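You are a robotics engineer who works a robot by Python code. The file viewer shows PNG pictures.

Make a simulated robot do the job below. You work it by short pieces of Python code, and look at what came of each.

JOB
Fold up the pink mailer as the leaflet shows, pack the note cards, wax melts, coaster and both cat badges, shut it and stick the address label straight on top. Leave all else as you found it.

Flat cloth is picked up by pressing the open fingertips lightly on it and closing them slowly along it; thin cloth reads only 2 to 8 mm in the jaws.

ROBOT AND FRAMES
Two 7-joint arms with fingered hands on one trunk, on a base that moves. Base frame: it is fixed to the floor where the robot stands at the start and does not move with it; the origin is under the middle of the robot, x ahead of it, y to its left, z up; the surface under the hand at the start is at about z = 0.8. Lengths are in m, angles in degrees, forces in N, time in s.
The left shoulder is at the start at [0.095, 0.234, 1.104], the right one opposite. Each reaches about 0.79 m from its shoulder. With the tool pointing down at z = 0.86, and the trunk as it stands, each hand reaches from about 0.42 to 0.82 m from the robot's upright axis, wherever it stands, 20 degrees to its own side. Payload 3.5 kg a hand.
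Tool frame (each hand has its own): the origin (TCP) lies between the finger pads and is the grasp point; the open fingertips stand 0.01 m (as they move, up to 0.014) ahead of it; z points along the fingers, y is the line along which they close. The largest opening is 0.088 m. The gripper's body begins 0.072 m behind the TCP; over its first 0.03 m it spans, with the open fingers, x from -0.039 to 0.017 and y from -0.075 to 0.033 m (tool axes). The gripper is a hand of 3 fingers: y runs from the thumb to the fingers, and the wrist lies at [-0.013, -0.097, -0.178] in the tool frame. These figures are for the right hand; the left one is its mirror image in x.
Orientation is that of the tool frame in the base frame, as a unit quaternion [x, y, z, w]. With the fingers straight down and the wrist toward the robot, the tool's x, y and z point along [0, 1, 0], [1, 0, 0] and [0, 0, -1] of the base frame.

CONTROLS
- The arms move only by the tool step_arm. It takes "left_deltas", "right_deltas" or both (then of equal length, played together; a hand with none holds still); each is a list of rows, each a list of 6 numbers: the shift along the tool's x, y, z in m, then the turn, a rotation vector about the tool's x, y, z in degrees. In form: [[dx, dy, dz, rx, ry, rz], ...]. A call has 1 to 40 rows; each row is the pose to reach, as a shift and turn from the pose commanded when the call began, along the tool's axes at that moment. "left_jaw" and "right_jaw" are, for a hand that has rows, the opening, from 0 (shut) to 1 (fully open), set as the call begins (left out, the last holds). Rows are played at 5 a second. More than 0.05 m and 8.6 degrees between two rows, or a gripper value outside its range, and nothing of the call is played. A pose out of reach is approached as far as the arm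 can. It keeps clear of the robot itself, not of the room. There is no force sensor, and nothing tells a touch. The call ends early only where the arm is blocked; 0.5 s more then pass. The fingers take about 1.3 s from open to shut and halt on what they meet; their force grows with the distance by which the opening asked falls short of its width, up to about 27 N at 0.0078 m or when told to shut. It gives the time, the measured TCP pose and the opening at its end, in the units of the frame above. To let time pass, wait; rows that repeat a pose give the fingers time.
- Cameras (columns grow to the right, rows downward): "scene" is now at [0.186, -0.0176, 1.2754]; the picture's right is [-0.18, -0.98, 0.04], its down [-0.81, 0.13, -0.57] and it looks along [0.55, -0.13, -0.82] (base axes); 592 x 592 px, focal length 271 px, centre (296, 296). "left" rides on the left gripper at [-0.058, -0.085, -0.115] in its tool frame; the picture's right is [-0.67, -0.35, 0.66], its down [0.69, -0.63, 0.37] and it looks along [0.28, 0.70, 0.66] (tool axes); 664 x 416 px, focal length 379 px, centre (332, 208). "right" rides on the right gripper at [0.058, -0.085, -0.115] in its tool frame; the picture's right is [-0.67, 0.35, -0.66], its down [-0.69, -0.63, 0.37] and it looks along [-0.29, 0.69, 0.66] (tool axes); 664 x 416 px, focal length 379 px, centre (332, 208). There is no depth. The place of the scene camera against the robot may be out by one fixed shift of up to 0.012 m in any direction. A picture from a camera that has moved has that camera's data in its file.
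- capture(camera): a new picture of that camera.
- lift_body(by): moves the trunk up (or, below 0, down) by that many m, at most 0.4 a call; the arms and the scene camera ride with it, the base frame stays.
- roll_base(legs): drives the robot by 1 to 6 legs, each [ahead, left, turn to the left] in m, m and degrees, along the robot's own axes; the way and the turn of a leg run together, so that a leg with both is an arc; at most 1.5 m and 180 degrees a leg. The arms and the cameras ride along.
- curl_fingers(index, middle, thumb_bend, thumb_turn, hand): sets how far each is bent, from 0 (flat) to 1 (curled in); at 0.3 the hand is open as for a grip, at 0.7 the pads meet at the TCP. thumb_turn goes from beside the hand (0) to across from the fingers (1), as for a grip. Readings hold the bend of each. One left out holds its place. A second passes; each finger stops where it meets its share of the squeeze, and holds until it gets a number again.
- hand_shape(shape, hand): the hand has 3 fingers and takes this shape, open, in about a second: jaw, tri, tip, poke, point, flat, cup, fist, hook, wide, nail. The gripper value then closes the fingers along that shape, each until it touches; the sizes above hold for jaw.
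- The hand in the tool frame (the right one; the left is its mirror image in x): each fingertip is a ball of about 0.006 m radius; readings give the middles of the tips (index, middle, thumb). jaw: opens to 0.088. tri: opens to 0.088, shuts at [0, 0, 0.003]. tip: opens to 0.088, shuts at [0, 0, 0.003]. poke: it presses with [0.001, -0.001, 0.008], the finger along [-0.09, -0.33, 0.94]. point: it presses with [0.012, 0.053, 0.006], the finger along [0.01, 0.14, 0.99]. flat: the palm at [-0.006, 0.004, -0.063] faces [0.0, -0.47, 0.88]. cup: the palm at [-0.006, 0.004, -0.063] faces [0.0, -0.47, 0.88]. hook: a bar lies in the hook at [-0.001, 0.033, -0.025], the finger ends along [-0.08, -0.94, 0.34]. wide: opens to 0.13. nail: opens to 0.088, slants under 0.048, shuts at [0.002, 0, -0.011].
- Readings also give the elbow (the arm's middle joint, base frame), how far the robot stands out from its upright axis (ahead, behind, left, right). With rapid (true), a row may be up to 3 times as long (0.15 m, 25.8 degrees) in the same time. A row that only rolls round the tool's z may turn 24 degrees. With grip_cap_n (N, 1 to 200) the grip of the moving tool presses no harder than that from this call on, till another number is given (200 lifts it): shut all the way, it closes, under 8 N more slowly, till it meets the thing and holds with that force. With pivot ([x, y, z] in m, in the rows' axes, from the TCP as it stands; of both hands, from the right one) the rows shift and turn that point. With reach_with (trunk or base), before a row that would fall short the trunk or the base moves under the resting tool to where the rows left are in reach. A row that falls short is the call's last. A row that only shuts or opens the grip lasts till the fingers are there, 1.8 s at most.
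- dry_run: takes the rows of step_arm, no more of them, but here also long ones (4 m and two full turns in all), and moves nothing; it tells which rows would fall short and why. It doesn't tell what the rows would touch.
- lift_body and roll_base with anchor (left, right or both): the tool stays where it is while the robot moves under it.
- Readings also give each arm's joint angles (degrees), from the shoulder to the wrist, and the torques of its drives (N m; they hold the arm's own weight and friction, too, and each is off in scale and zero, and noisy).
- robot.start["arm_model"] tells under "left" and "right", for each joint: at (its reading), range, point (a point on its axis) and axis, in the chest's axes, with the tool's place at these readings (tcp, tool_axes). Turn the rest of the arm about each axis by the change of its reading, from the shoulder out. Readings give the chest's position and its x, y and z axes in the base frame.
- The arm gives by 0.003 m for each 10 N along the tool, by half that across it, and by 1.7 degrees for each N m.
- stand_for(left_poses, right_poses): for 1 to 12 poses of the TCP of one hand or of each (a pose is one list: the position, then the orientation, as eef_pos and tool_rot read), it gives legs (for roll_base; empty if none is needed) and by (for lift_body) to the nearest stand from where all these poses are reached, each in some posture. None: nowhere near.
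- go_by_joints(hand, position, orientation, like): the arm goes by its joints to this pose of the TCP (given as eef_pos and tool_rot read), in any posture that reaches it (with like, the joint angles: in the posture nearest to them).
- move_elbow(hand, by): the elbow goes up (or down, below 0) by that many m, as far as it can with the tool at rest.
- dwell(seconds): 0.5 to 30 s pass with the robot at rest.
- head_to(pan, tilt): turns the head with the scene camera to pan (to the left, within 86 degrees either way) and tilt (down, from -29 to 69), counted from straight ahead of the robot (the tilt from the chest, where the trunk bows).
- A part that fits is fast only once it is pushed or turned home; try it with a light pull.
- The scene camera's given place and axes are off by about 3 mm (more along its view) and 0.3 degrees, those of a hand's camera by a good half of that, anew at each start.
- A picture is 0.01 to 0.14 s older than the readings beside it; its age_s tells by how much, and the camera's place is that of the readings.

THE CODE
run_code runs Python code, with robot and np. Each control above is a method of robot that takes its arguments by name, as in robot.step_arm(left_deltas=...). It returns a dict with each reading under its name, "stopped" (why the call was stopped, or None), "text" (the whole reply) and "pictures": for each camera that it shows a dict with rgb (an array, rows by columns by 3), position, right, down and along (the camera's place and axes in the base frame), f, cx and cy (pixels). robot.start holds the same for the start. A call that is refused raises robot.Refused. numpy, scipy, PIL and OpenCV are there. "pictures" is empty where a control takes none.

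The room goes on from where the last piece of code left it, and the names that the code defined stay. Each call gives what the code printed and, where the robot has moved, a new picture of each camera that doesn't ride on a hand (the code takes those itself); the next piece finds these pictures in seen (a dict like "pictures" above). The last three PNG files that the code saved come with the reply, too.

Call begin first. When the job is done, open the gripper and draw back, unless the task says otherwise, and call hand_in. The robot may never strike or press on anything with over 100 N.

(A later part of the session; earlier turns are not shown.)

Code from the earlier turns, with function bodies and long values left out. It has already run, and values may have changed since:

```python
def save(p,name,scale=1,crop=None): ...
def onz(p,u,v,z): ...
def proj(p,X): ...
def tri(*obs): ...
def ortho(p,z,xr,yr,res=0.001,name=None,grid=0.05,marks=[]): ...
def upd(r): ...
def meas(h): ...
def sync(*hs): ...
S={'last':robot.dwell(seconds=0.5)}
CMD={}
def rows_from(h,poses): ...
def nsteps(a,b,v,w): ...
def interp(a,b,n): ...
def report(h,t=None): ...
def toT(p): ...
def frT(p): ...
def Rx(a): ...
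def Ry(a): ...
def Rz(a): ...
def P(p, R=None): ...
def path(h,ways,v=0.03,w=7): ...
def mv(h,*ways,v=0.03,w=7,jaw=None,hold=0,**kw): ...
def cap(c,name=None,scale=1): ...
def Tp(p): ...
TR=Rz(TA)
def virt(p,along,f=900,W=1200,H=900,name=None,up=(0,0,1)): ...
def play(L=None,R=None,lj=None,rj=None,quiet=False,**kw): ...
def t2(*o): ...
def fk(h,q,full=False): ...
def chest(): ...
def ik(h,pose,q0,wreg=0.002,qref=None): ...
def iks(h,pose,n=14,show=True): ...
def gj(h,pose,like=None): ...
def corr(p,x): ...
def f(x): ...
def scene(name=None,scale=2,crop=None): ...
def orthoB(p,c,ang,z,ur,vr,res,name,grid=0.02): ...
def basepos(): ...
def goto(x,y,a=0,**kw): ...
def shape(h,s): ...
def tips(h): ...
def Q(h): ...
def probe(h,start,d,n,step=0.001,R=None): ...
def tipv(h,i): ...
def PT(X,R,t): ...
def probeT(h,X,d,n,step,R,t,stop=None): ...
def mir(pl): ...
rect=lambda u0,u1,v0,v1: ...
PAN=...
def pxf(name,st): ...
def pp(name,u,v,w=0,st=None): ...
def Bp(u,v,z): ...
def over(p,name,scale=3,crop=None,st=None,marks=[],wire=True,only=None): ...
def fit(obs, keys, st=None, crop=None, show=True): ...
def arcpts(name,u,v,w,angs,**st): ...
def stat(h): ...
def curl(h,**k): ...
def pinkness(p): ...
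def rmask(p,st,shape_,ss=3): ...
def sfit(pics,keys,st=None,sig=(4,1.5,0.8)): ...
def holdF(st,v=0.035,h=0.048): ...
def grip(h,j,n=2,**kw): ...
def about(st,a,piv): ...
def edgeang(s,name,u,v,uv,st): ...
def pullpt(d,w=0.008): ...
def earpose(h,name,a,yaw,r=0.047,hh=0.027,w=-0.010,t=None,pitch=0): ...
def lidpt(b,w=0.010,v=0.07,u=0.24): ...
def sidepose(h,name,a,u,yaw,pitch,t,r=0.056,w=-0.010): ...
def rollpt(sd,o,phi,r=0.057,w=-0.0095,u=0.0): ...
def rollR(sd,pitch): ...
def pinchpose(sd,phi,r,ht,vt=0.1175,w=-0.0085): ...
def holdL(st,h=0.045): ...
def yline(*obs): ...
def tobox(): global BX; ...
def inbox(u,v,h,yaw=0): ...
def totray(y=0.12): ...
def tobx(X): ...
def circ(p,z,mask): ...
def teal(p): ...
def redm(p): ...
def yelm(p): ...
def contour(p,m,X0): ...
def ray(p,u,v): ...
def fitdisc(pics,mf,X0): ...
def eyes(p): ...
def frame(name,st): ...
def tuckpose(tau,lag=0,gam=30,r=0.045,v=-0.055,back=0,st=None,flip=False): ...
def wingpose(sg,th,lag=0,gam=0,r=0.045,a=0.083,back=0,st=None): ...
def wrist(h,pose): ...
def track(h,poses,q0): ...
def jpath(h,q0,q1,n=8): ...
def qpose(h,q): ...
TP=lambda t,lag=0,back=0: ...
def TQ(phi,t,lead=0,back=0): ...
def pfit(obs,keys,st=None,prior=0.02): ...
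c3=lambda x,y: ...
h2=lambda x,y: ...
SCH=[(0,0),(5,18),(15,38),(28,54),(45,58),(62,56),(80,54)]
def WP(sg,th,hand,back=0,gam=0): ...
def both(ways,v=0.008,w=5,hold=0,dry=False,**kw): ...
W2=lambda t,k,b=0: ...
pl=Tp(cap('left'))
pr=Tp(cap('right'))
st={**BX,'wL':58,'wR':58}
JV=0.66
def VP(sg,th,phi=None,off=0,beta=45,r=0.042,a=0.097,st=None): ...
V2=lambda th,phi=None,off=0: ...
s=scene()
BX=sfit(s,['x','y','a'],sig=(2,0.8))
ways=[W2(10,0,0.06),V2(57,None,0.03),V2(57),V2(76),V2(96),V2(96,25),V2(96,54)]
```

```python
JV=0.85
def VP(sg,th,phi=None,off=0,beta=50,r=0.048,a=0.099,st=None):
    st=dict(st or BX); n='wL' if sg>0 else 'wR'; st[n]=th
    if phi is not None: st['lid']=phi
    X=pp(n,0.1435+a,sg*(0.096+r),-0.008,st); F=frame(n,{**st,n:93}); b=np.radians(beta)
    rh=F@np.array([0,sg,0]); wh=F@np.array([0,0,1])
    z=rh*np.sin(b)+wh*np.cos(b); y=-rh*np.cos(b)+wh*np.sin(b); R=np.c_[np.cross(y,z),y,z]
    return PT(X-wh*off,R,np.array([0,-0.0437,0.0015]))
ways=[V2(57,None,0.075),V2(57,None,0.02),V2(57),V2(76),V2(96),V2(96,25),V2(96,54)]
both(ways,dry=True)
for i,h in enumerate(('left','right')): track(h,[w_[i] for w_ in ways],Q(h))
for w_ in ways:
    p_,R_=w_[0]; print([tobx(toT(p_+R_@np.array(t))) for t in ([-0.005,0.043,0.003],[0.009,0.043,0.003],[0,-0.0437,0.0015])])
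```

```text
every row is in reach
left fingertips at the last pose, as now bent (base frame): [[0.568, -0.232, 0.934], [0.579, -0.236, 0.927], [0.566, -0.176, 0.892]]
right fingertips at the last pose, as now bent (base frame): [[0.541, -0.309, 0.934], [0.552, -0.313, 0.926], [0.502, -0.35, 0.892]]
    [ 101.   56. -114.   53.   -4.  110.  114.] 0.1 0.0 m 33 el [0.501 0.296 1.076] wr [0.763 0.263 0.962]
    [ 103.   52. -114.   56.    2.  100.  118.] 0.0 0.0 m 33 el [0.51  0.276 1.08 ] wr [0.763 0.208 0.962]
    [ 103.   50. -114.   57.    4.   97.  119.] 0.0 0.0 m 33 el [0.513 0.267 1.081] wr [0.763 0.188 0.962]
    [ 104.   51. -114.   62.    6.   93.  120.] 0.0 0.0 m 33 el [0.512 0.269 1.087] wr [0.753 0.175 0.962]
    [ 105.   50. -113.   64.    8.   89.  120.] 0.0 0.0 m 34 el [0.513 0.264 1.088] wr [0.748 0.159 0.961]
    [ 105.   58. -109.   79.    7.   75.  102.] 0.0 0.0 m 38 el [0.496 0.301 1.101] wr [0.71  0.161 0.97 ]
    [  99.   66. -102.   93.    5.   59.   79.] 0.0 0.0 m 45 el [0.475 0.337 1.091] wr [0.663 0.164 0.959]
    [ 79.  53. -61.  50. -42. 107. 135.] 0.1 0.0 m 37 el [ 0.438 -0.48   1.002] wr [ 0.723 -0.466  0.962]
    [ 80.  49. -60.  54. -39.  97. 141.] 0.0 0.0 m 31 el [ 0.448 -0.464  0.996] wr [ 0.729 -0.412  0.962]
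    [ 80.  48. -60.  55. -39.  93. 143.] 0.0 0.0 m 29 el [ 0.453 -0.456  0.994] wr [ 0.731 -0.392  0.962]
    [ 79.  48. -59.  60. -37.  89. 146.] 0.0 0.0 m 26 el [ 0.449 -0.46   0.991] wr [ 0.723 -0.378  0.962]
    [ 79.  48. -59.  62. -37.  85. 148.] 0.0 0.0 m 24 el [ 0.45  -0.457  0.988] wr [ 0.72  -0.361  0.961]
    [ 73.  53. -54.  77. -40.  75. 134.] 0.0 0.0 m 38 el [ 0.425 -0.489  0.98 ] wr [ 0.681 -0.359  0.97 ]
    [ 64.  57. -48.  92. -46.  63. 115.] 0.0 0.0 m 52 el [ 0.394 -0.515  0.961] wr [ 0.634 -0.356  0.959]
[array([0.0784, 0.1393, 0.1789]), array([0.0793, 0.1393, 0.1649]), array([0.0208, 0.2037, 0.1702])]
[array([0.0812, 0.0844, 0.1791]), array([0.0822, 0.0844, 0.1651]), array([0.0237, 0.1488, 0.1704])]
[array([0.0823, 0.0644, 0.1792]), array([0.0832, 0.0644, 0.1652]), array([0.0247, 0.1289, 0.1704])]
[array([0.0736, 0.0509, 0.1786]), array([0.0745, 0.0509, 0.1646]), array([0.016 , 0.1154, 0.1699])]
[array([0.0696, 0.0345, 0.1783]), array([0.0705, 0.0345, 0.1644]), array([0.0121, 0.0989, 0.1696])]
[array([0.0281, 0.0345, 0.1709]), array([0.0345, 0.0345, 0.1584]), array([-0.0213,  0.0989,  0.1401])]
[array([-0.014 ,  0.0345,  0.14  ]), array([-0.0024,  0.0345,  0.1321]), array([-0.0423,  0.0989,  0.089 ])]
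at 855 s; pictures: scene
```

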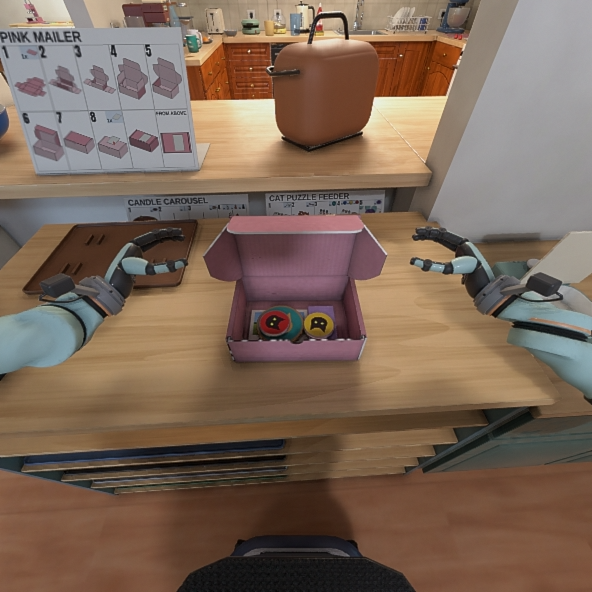

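```python
both([V2(57,None,0.045),V2(57,None,0.012)],v=0.012,w=5,lj=JV,rj=JV,hold=1)
for h in ('left','right'): print(Q(h),toT(S['last'][h+'_elbow']),[tobx(t) for t in tips(h)],S['last'][h+'_fingertips'])
s=scene(); over(s,'s0.png',4,(170,170,430,390))
both([V2(57),V2(76),V2(96)],v=0.004,w=4)
for h in ('left','right'): print([tobx(t) for t in tips(h)])
s=scene(); pl=Tp(cap('left'));pr=Tp(cap('right'))
st={**BX,'wL':93,'wR':93}
over(pl,'l.png',2,st=st); over(s,'s.png',4,(170,170,430,390),st=st)
```

```text
left T-pos [0.6874 0.0134 0.9712] err(T,mm) [-0.2  1.9  0.1] ang 0.3 open 0.0751
right T-pos [ 0.6772 -0.2078  0.9712] err(T,mm) [1.7 0.1 0.1] ang 0.1 open 0.0739
[93.0, 55.0, -90.8, 59.8, -12.4, 92.1, 130.3] [0.5    0.2974 1.0516] [array([0.0804, 0.0774, 0.179 ]), array([0.0822, 0.0786, 0.1652]), array([0.0225, 0.1423, 0.1703])] [[-0.005, 0.0429, 0.0044], [0.0089, 0.0427, 0.0029], [0.0003, -0.0443, 0.0026]]
[85.1, 51.7, -72.5, 56.3, -27.7, 93.4, 137.7] [ 0.4508 -0.4667  1.0179] [array([ 0.0835, -0.0766,  0.1799]), array([ 0.0849, -0.0764,  0.1646]), array([ 0.0245, -0.14  ,  0.1712])] [[0.0056, 0.0428, 0.0026], [-0.0097, 0.0432, 0.0025], [0.0008, -0.0441, 0.0028]]
left T-pos [ 0.6727 -0.0304  0.9712] err(T,mm) [-0.6 -0.8  0.9] ang 0.3 open 0.0727
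right T-pos [ 0.6666 -0.1663  0.9698] err(T,mm) [ 0.8 -0.8 -0.5] ang 0.2 open 0.0747
[array([0.068 , 0.0328, 0.179 ]), array([0.0698, 0.034 , 0.1652]), array([0.0108, 0.0979, 0.1712])]
[array([ 0.0705, -0.0357,  0.1785]), array([ 0.0719, -0.0354,  0.1632]), array([ 0.0122, -0.0993,  0.1689])]
at 862 s; pictures: scene, s0.png, l.png, s.png
```

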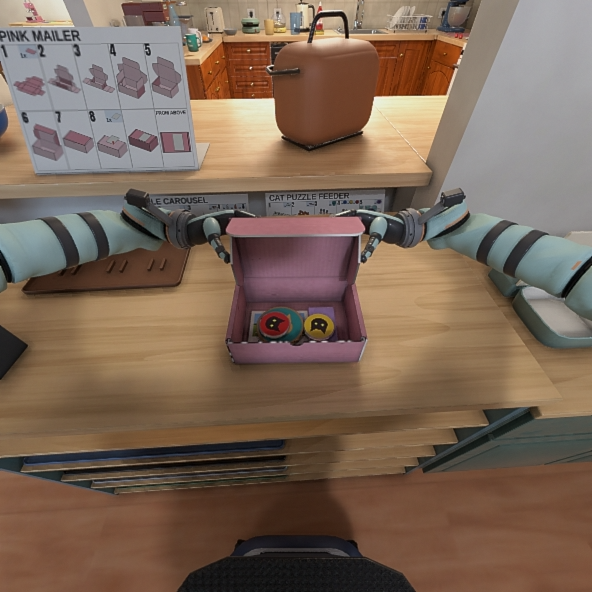

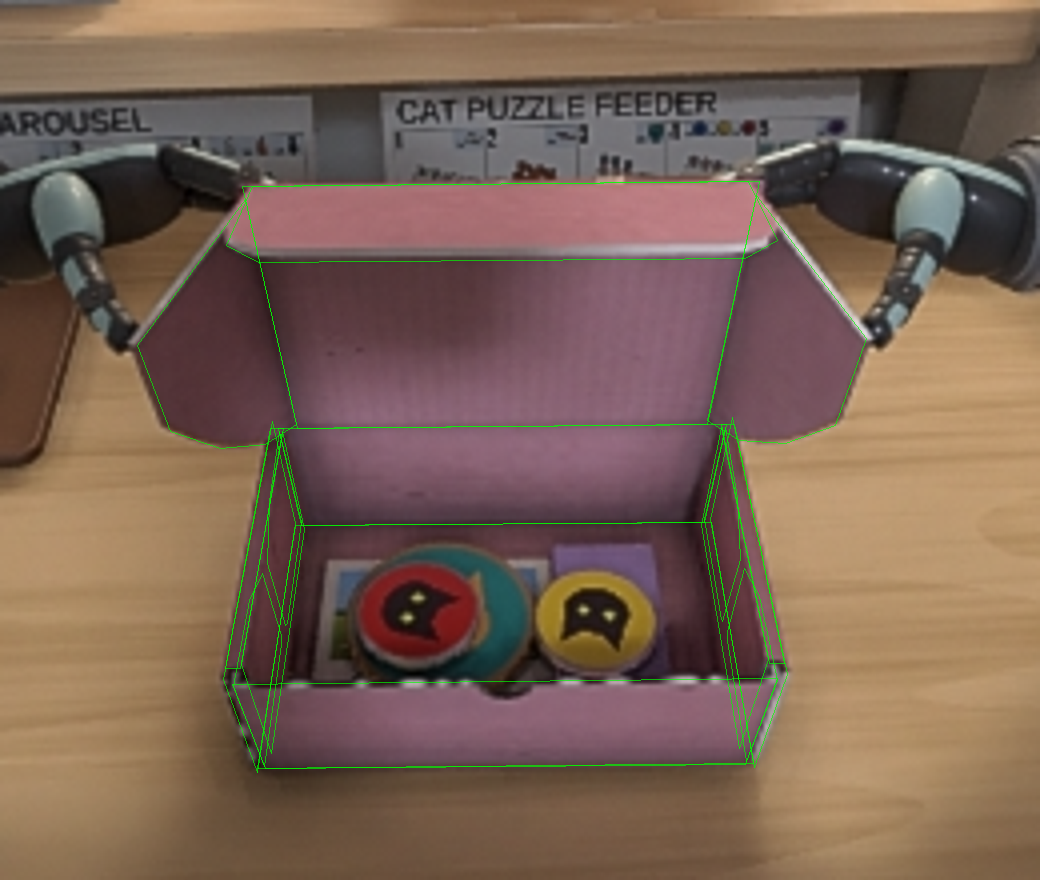

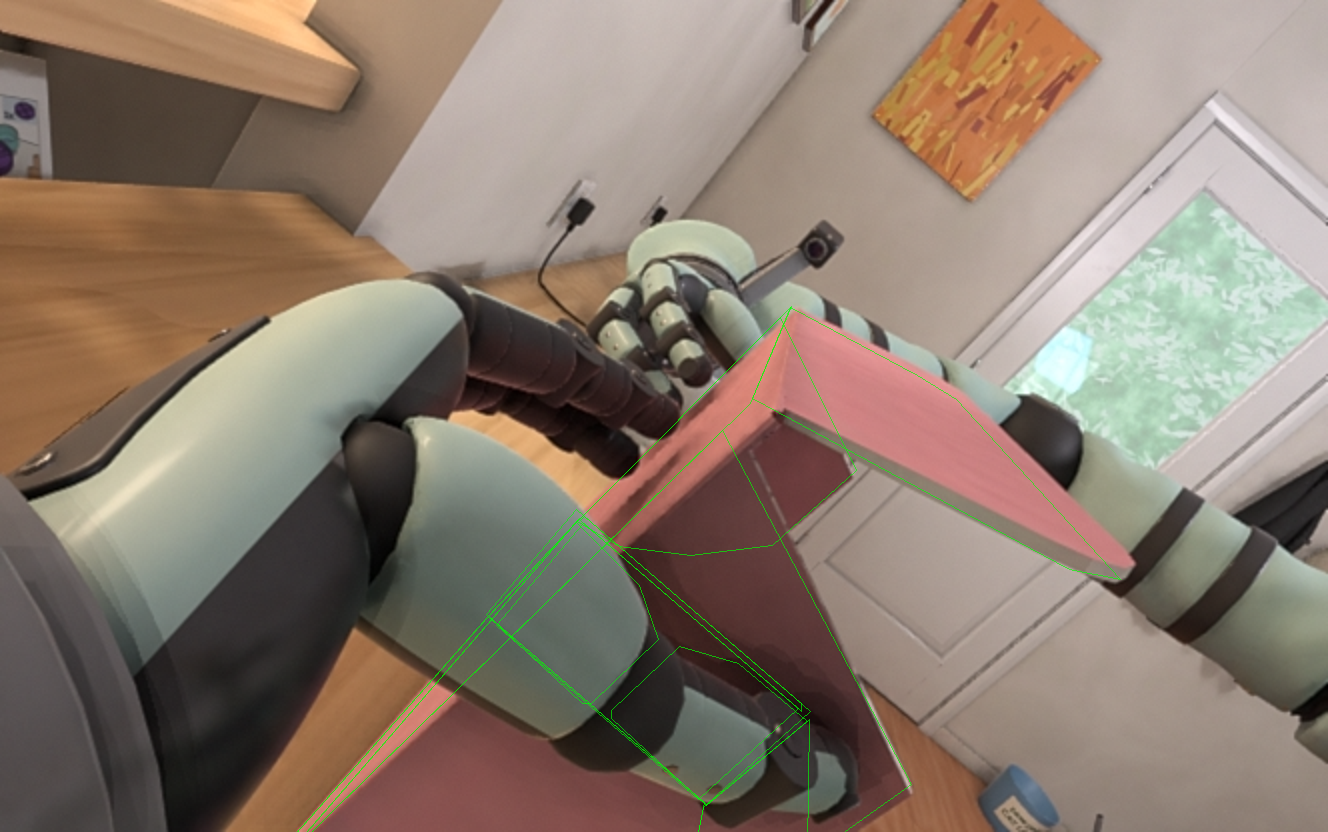

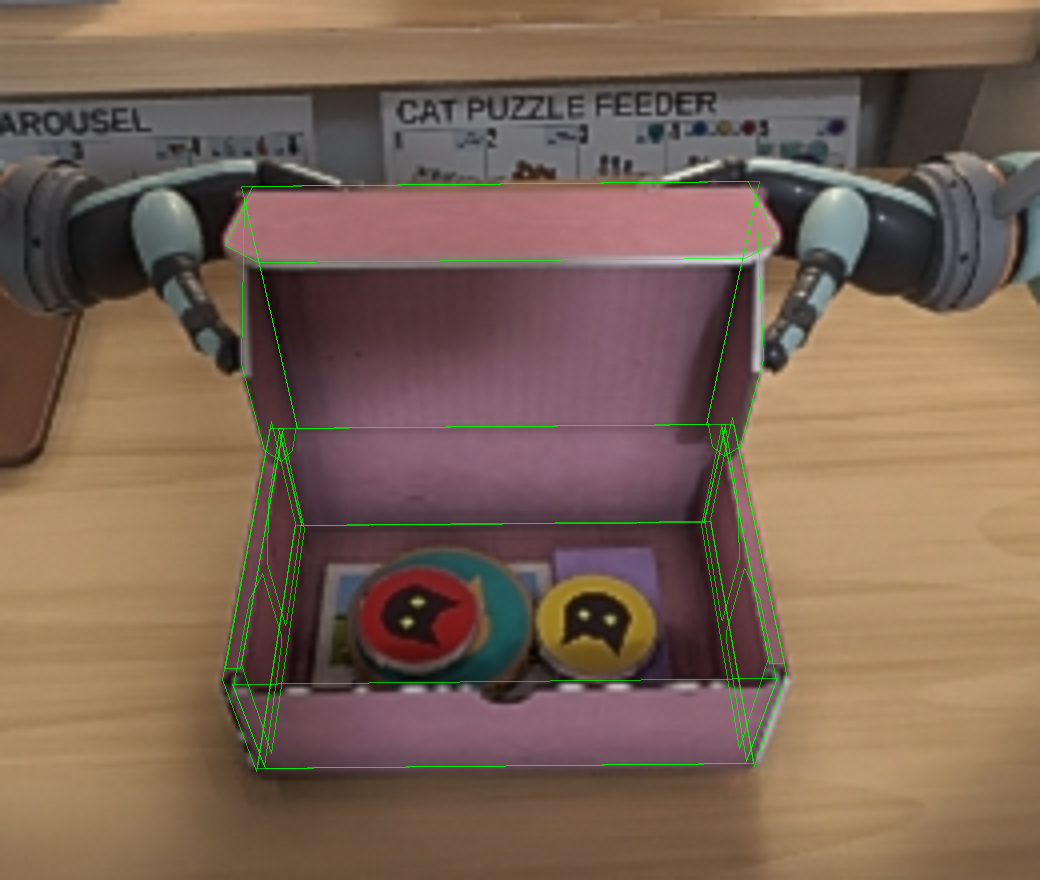

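```python
BX['x']-=0.001
both([V2(96,f) for f in (6,12,20,28)],v=0.006,w=3)
for h in ('left','right'): print([tobx(t) for t in tips(h)])
s=scene(); pl=Tp(cap('left'));pr=Tp(cap('right'))
st={**BX,'wL':94,'wR':94,'lid':28}
over(pl,'l.png',2,st=st); over(s,'s.png',4,(170,170,430,390),st=st); save(s,'s0.png',4,(170,170,430,390))
```

```text
left T-pos [ 0.6326 -0.0259  0.95  ] err(T,mm) [1.  1.5 0.4] ang 0.4 open 0.0744
right T-pos [ 0.6254 -0.1641  0.9494] err(T,mm) [ 1.3 -0.9 -0.2] ang 0.3 open 0.0751
[array([0.0253, 0.037 , 0.1693]), array([0.031 , 0.0364, 0.1568]), array([-0.026 ,  0.1001,  0.1352])]
[array([ 0.0245, -0.0345,  0.1694]), array([ 0.0328, -0.0347,  0.1561]), array([-0.0243, -0.1003,  0.135 ])]
at 864 s; pictures: scene, l.png, s.png, s0.png
```

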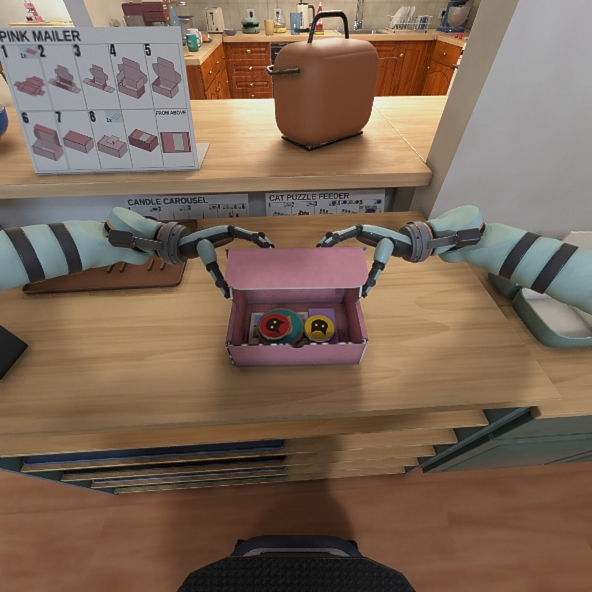

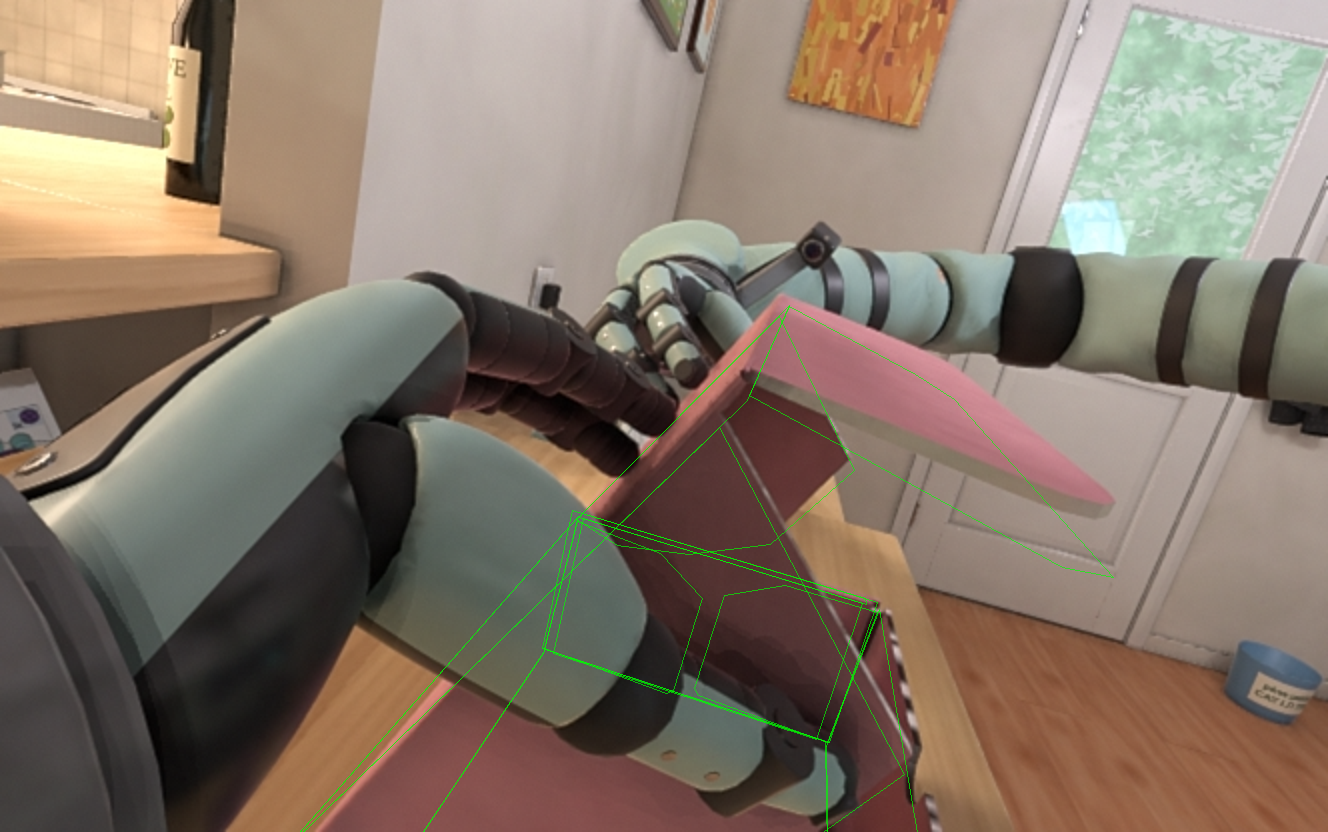

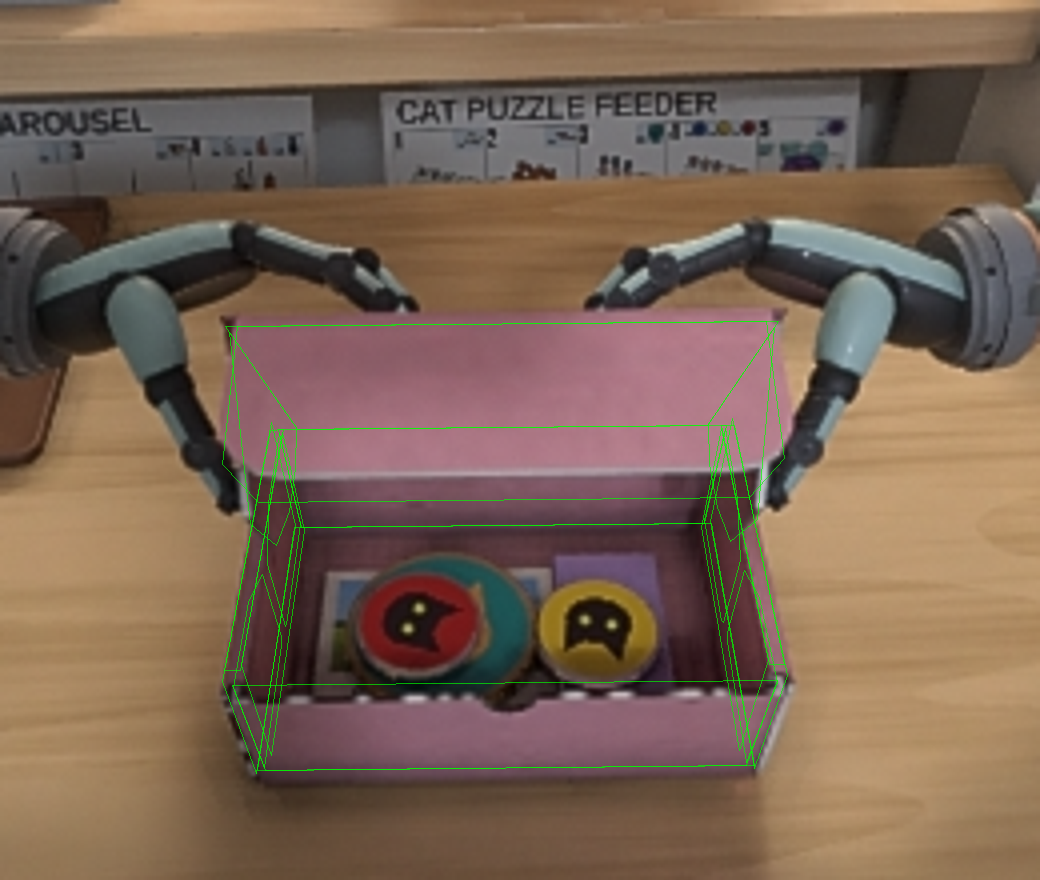

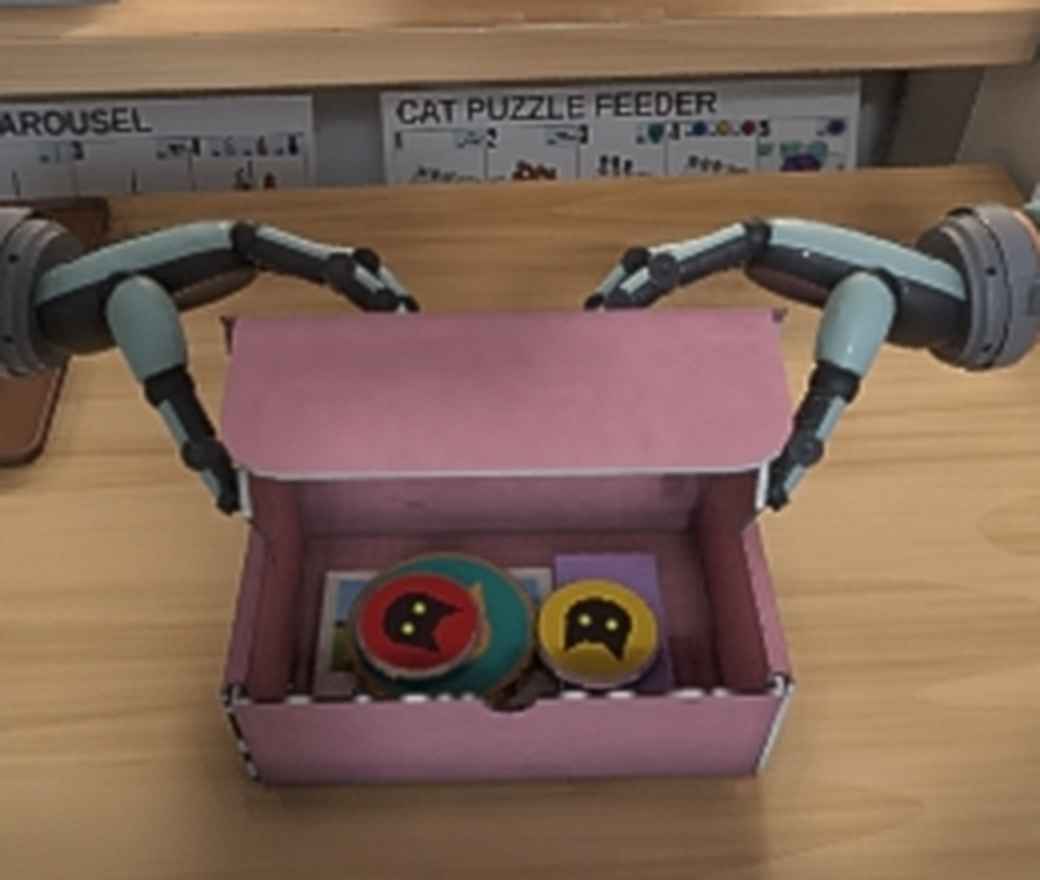

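```python
BX['x']-=0.004
both([V2(96,f) for f in (30,36,44,52)],v=0.005,w=3)
for h in ('left','right'): print([tobx(t) for t in tips(h)],S['last'][h+'_joint torques'])
s=scene(); pl=Tp(cap('left'));pr=Tp(cap('right'))
st={**BX,'wL':94,'wR':94,'lid':50,'tuck':71}
over(pl,'l.png',2,st=st); over(pr,'r.png',2,st=st); over(s,'s.png',4,(170,170,430,390),st=st,only=['base','F','lid','tuck'])
```

```text
left T-pos [ 0.6015 -0.0262  0.9185] err(T,mm) [-0.4 -0.2  2. ] ang 0.3 open 0.0732
right T-pos [ 0.5964 -0.1623  0.9168] err(T,mm) [ 1.9 -0.5  0.3] ang 0.4 open 0.074
[array([-0.0127,  0.0359,  0.1433]), array([-0.0013,  0.0352,  0.1361]), array([-0.0438,  0.0982,  0.0929])] [11.28, 6.62, 5.91, 0.33, 0.62, 0.34, 0.0]
[array([-0.0099, -0.0341,  0.1436]), array([ 0.0031, -0.0343,  0.1349]), array([-0.0405, -0.0988,  0.0929])] [11.66, 5.91, 5.02, 0.92, 0.33, 0.27, 0.02]
at 867 s; pictures: scene, l.png, r.png, s.png
```

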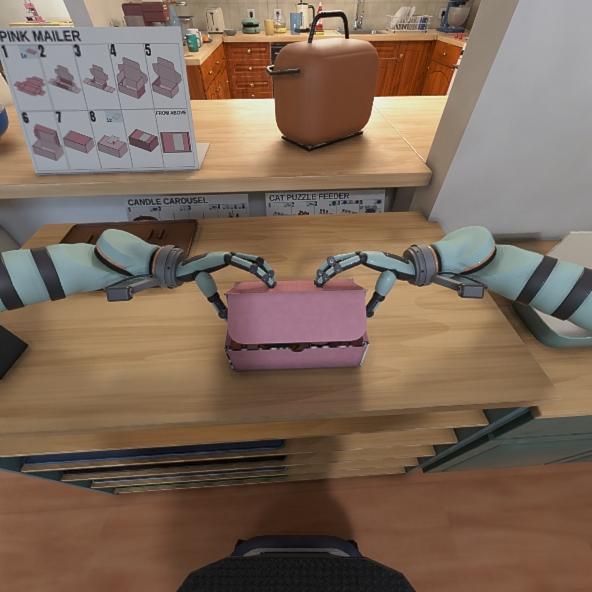

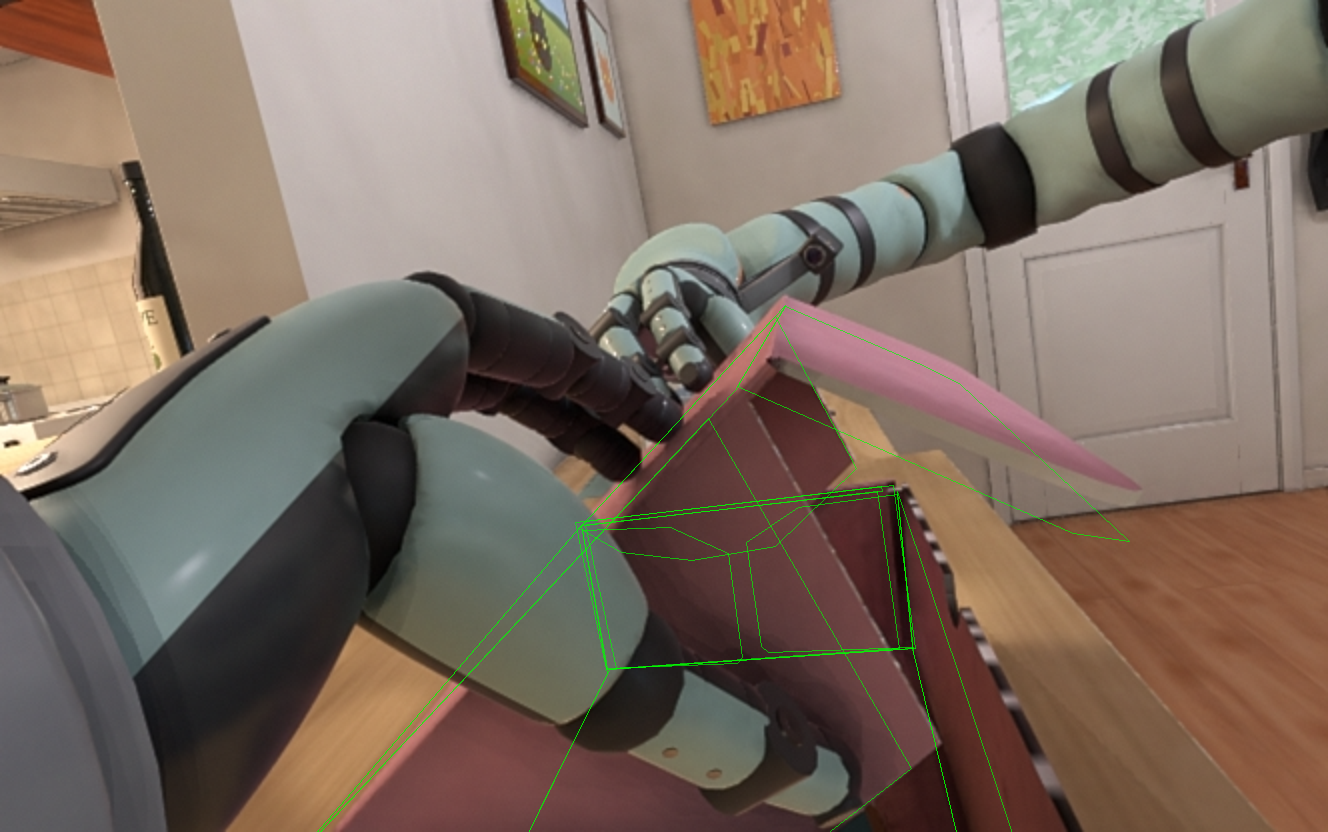

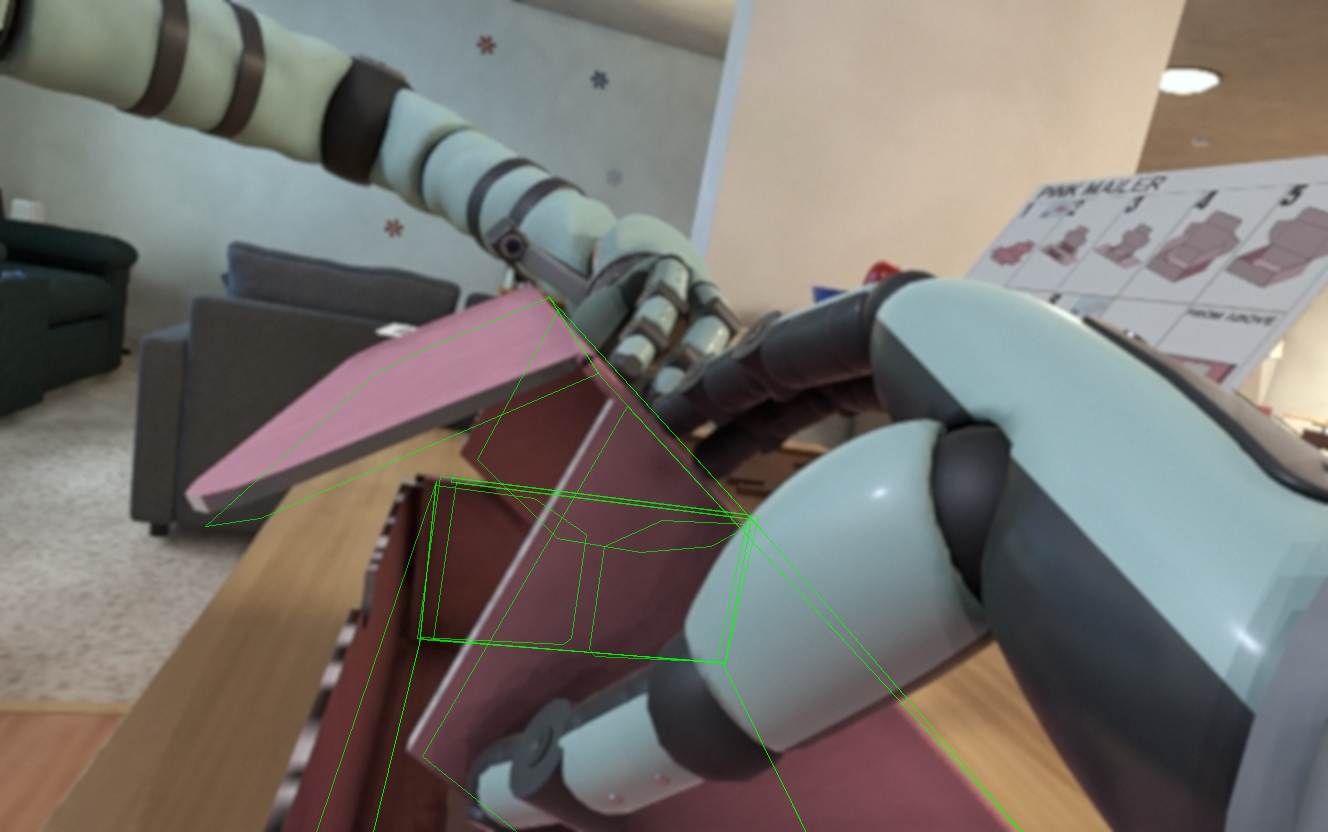

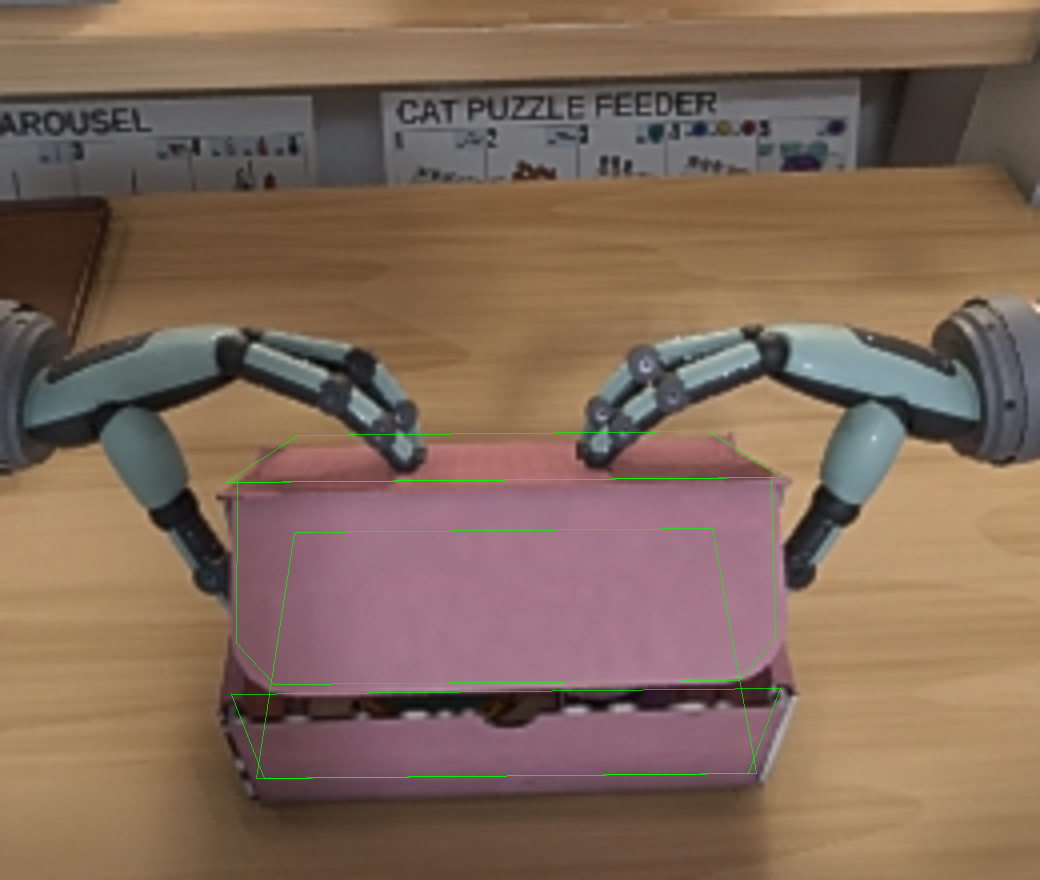

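```python
c4=lambda x,y:(170+x/4,170+y/4)
obs=[(s,'lid',0.280,0.097,c4(219,497)),(s,'lid',0.280,-0.097,c4(791,482)),(s,'tuck',0.347,0.07,c4(285,693)),(s,'tuck',0.347,-0.07,c4(730,684)),
(s,'base',-0.0705,0.1085,c4(252,797)),(s,'base',-0.0705,-0.1085,c4(762,785)),(s,'F',-0.1425,0.105,c4(230,721)),(s,'F',-0.1425,-0.105,c4(787,703)),
(pl,'wL',0.25,0.161,h2(940,745)),(pl,'lid',0.280,0.097,h2(772,362)),(pl,'F',-0.1425,-0.105,h2(905,488)),(pl,'wR',0.25,-0.161,h2(855,466)),(pl,'lid',0.280,-0.097,h2(785,300)),
(pr,'wR',0.25,-0.161,h2(410,747)),(pr,'lid',0.280,-0.097,h2(585,360)),(pr,'F',-0.1425,0.105,h2(408,480)),(pr,'wL',0.25,0.161,h2(463,453)),(pr,'lid',0.280,0.097,h2(533,287))]
BX=pfit(obs,['x','y','a','lid','tuck','wL','wR','F'],st=st)
over(pl,'l.png',2); over(pr,'r.png',2); over(s,'s.png',4,(170,170,430,390),only=['base','F','lid','tuck'])
for h in ('left','right'): print([tobx(t) for t in tips(h)])
print(tobx(pp('tuck',0.347,0)),tobx(pp('wL',0.203,0.161)),tobx(pp('wL',0.25,0.161)))
```

```text
{'x': 0.6177, 'y': -0.0946, 'a': -2.1, 'lid': 49.3, 'tuck': 61.0, 'wL': 96.5, 'wR': 94.6, 'F': 84.7} [ 0.2 -1.5 -0.3 -1.   2.  -0.6 -0.3 -1.1  1.2 -0.9 -0.7 -1.3  0.1 -0.7 -0.2  0.2  0.4 -0.   1.3  2.9  4.   0.5  3.2 -0.8  3.4 -1.3  0.1 -0.   1.
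 -0.4  1.   0.1  0.1  1.6  0.3 -0. ]
[array([-0.008 ,  0.0356,  0.1433]), array([0.0035, 0.0347, 0.1361]), array([-0.0378,  0.0985,  0.0929])]
[array([-0.0065, -0.0344,  0.1436]), array([ 0.0066, -0.0349,  0.1349]), array([-0.0383, -0.0985,  0.0929])]
[-0.1019 -0.      0.1319] [-0.0199  0.0887  0.0608] [-0.0566  0.0887  0.0902]
at 867 s; pictures: l.png, r.png, s.png
```

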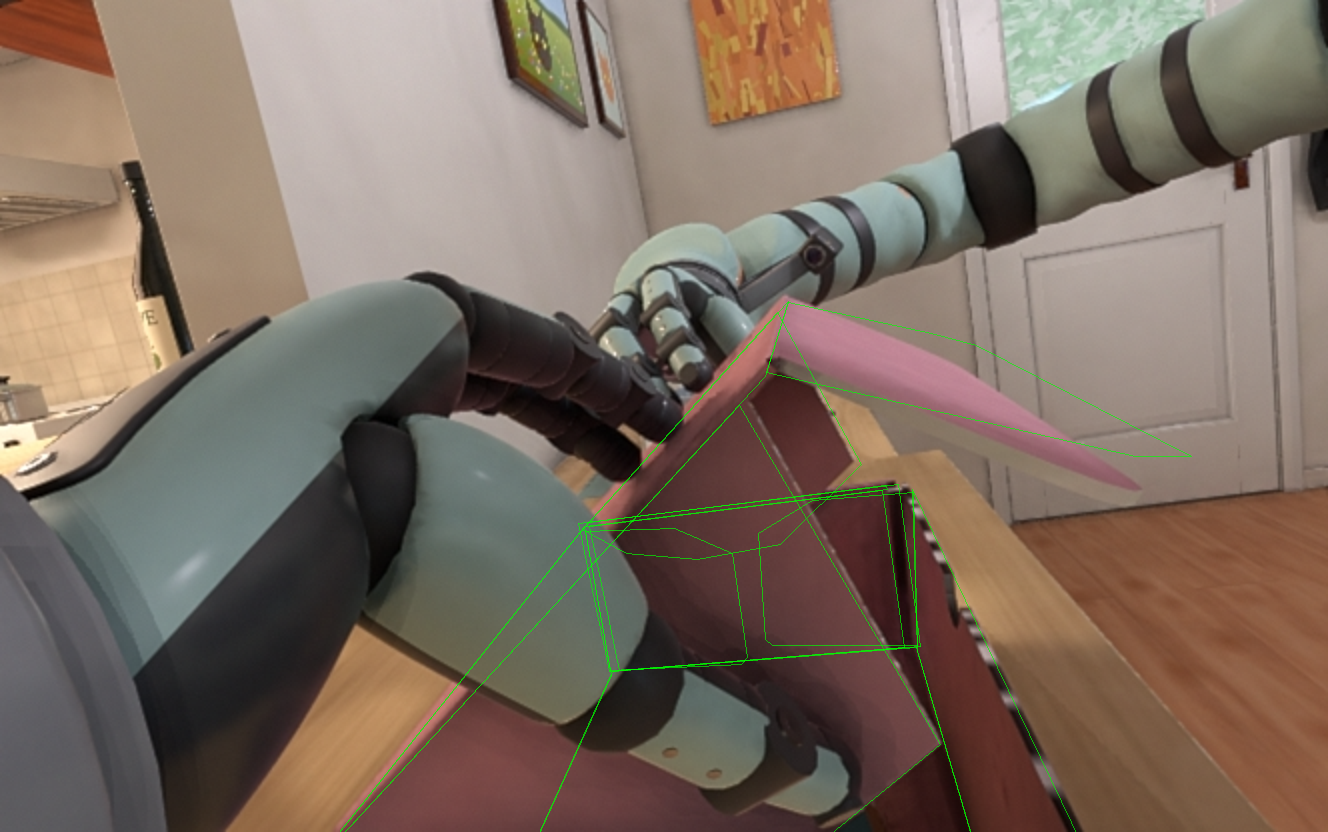

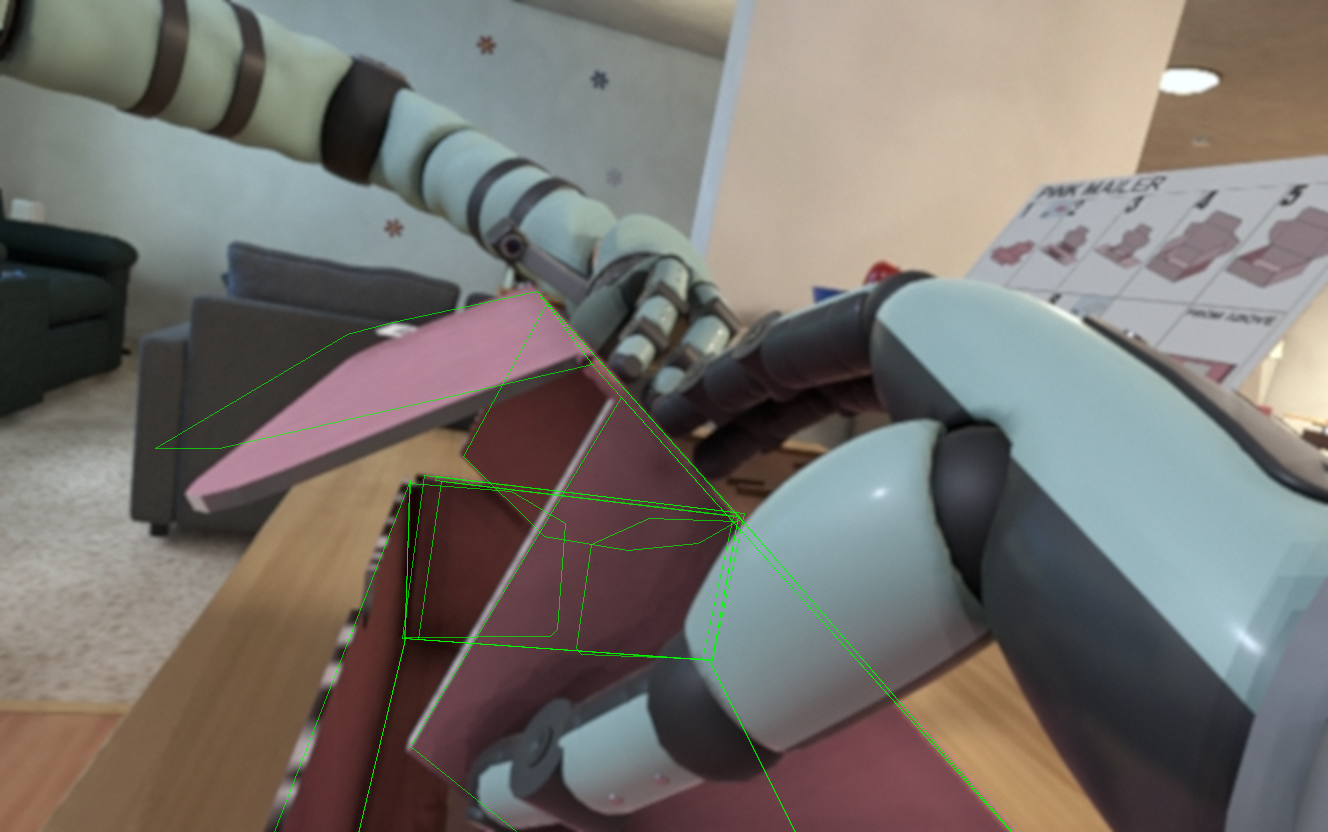

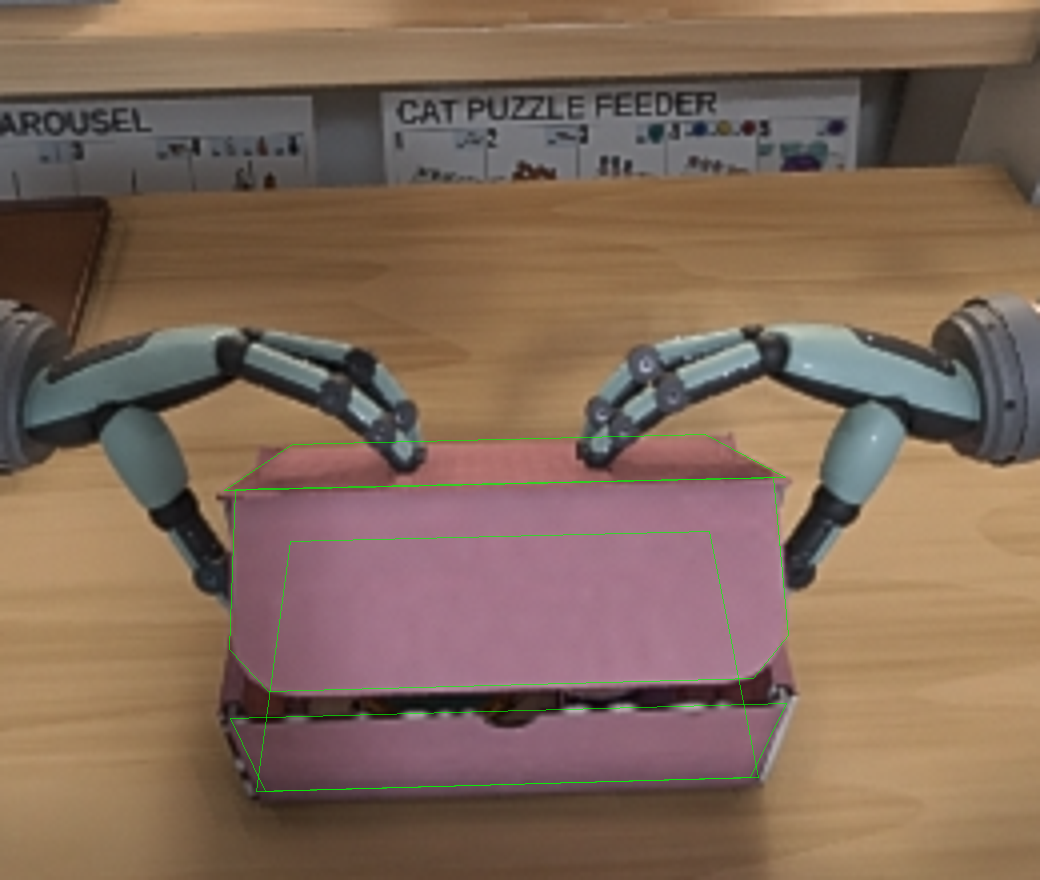

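```python
PAN['lid']=('B',(0.1435,0),(1,0),[(0.1435,-0.097),(0.1435,0.097),(0.2805,0.097),(0.2805,-0.097)])
PAN['tuck']=('lid',(0.2805,0),(1,0),[(0.2805,-0.093),(0.2805,0.093),(0.333,0.092),(0.347,0.078),(0.347,-0.078),(0.333,-0.092)])
obs2=obs+[(pl,'tuck',0.347,0.076,h2(1133,497)),(pr,'tuck',0.347,-0.076,h2(195,503))]
BX=pfit(obs2,['x','y','a','lid','tuck','wL','wR','F'])
def shift(h,d): return (CMD[h][0]+TR@Rz(BX['a'])@np.array(d),CMD[h][1])
both([(shift('left',[0,0.012,0]),shift('right',[0,-0.012,0]))],v=0.003)
both([V2(96,53.5,0.022)],v=0.003,w=2)
for h in ('left','right'): print([tobx(t) for t in tips(h)])
mv('right',shift('right',[0.005,-0.01,0.02]),shift('right',[0.0,-0.06,0.06]),v=0.012)
s=scene(); pl=Tp(cap('left'));pr=Tp(cap('right'))
st={**BX,'wL':88,'wR':88,'lid':52}
over(pl,'l.png',2,st=st); over(pr,'r.png',2,st=st); over(s,'s.png',4,(170,170,430,390),st=st,only=['base','F','lid','tuck'])
```

```text
{'x': 0.6176, 'y': -0.0962, 'a': -2.1, 'lid': 49.2, 'tuck': 71.7, 'wL': 95.0, 'wR': 95.7, 'F': 84.7} [ 1.4 -1.7  0.8 -1.2  4.6 -1.4 -0.8 -1.8  2.1 -0.9  0.3 -1.3  1.1 -0.8  0.8  0.2  0.4 -0.   0.6  1.6  3.8 -0.   3.2 -1.3  3.3 -1.6  0.1 -0.1  1.9
 -0.2  1.   0.7  0.2  1.4  0.8 -0.1  4.9  2.8  0.3 -0.7]
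left T-pos [ 0.6027 -0.013   0.9175] err(T,mm) [0.3 1.1 1. ] ang 0.3 open 0.0751
right T-pos [ 0.5957 -0.1749  0.9162] err(T,mm) [ 1.7 -1.  -0.3] ang 0.4 open 0.0757
left T-pos [ 0.5961 -0.0048  0.9149] err(T,mm) [0.5 0.5 1.7] ang 0.3 open 0.0764
right T-pos [ 0.5911 -0.1841  0.9134] err(T,mm) [2.2 1.  0.2] ang 0.2 open 0.0737
[array([-0.0134,  0.0561,  0.1428]), array([-0.0015,  0.0552,  0.1334]), array([-0.0427,  0.1208,  0.0894])]
[array([-0.0127, -0.0555,  0.1393]), array([-0.0006, -0.0555,  0.1322]), array([-0.0415, -0.12  ,  0.0891])]
right T-pos [ 0.5876 -0.2467  0.9735] err(T,mm) [ 0.9 -1.5  0.3] ang 0.3 open 0.073
at 872 s; pictures: scene, l.png, r.png, s.png
```

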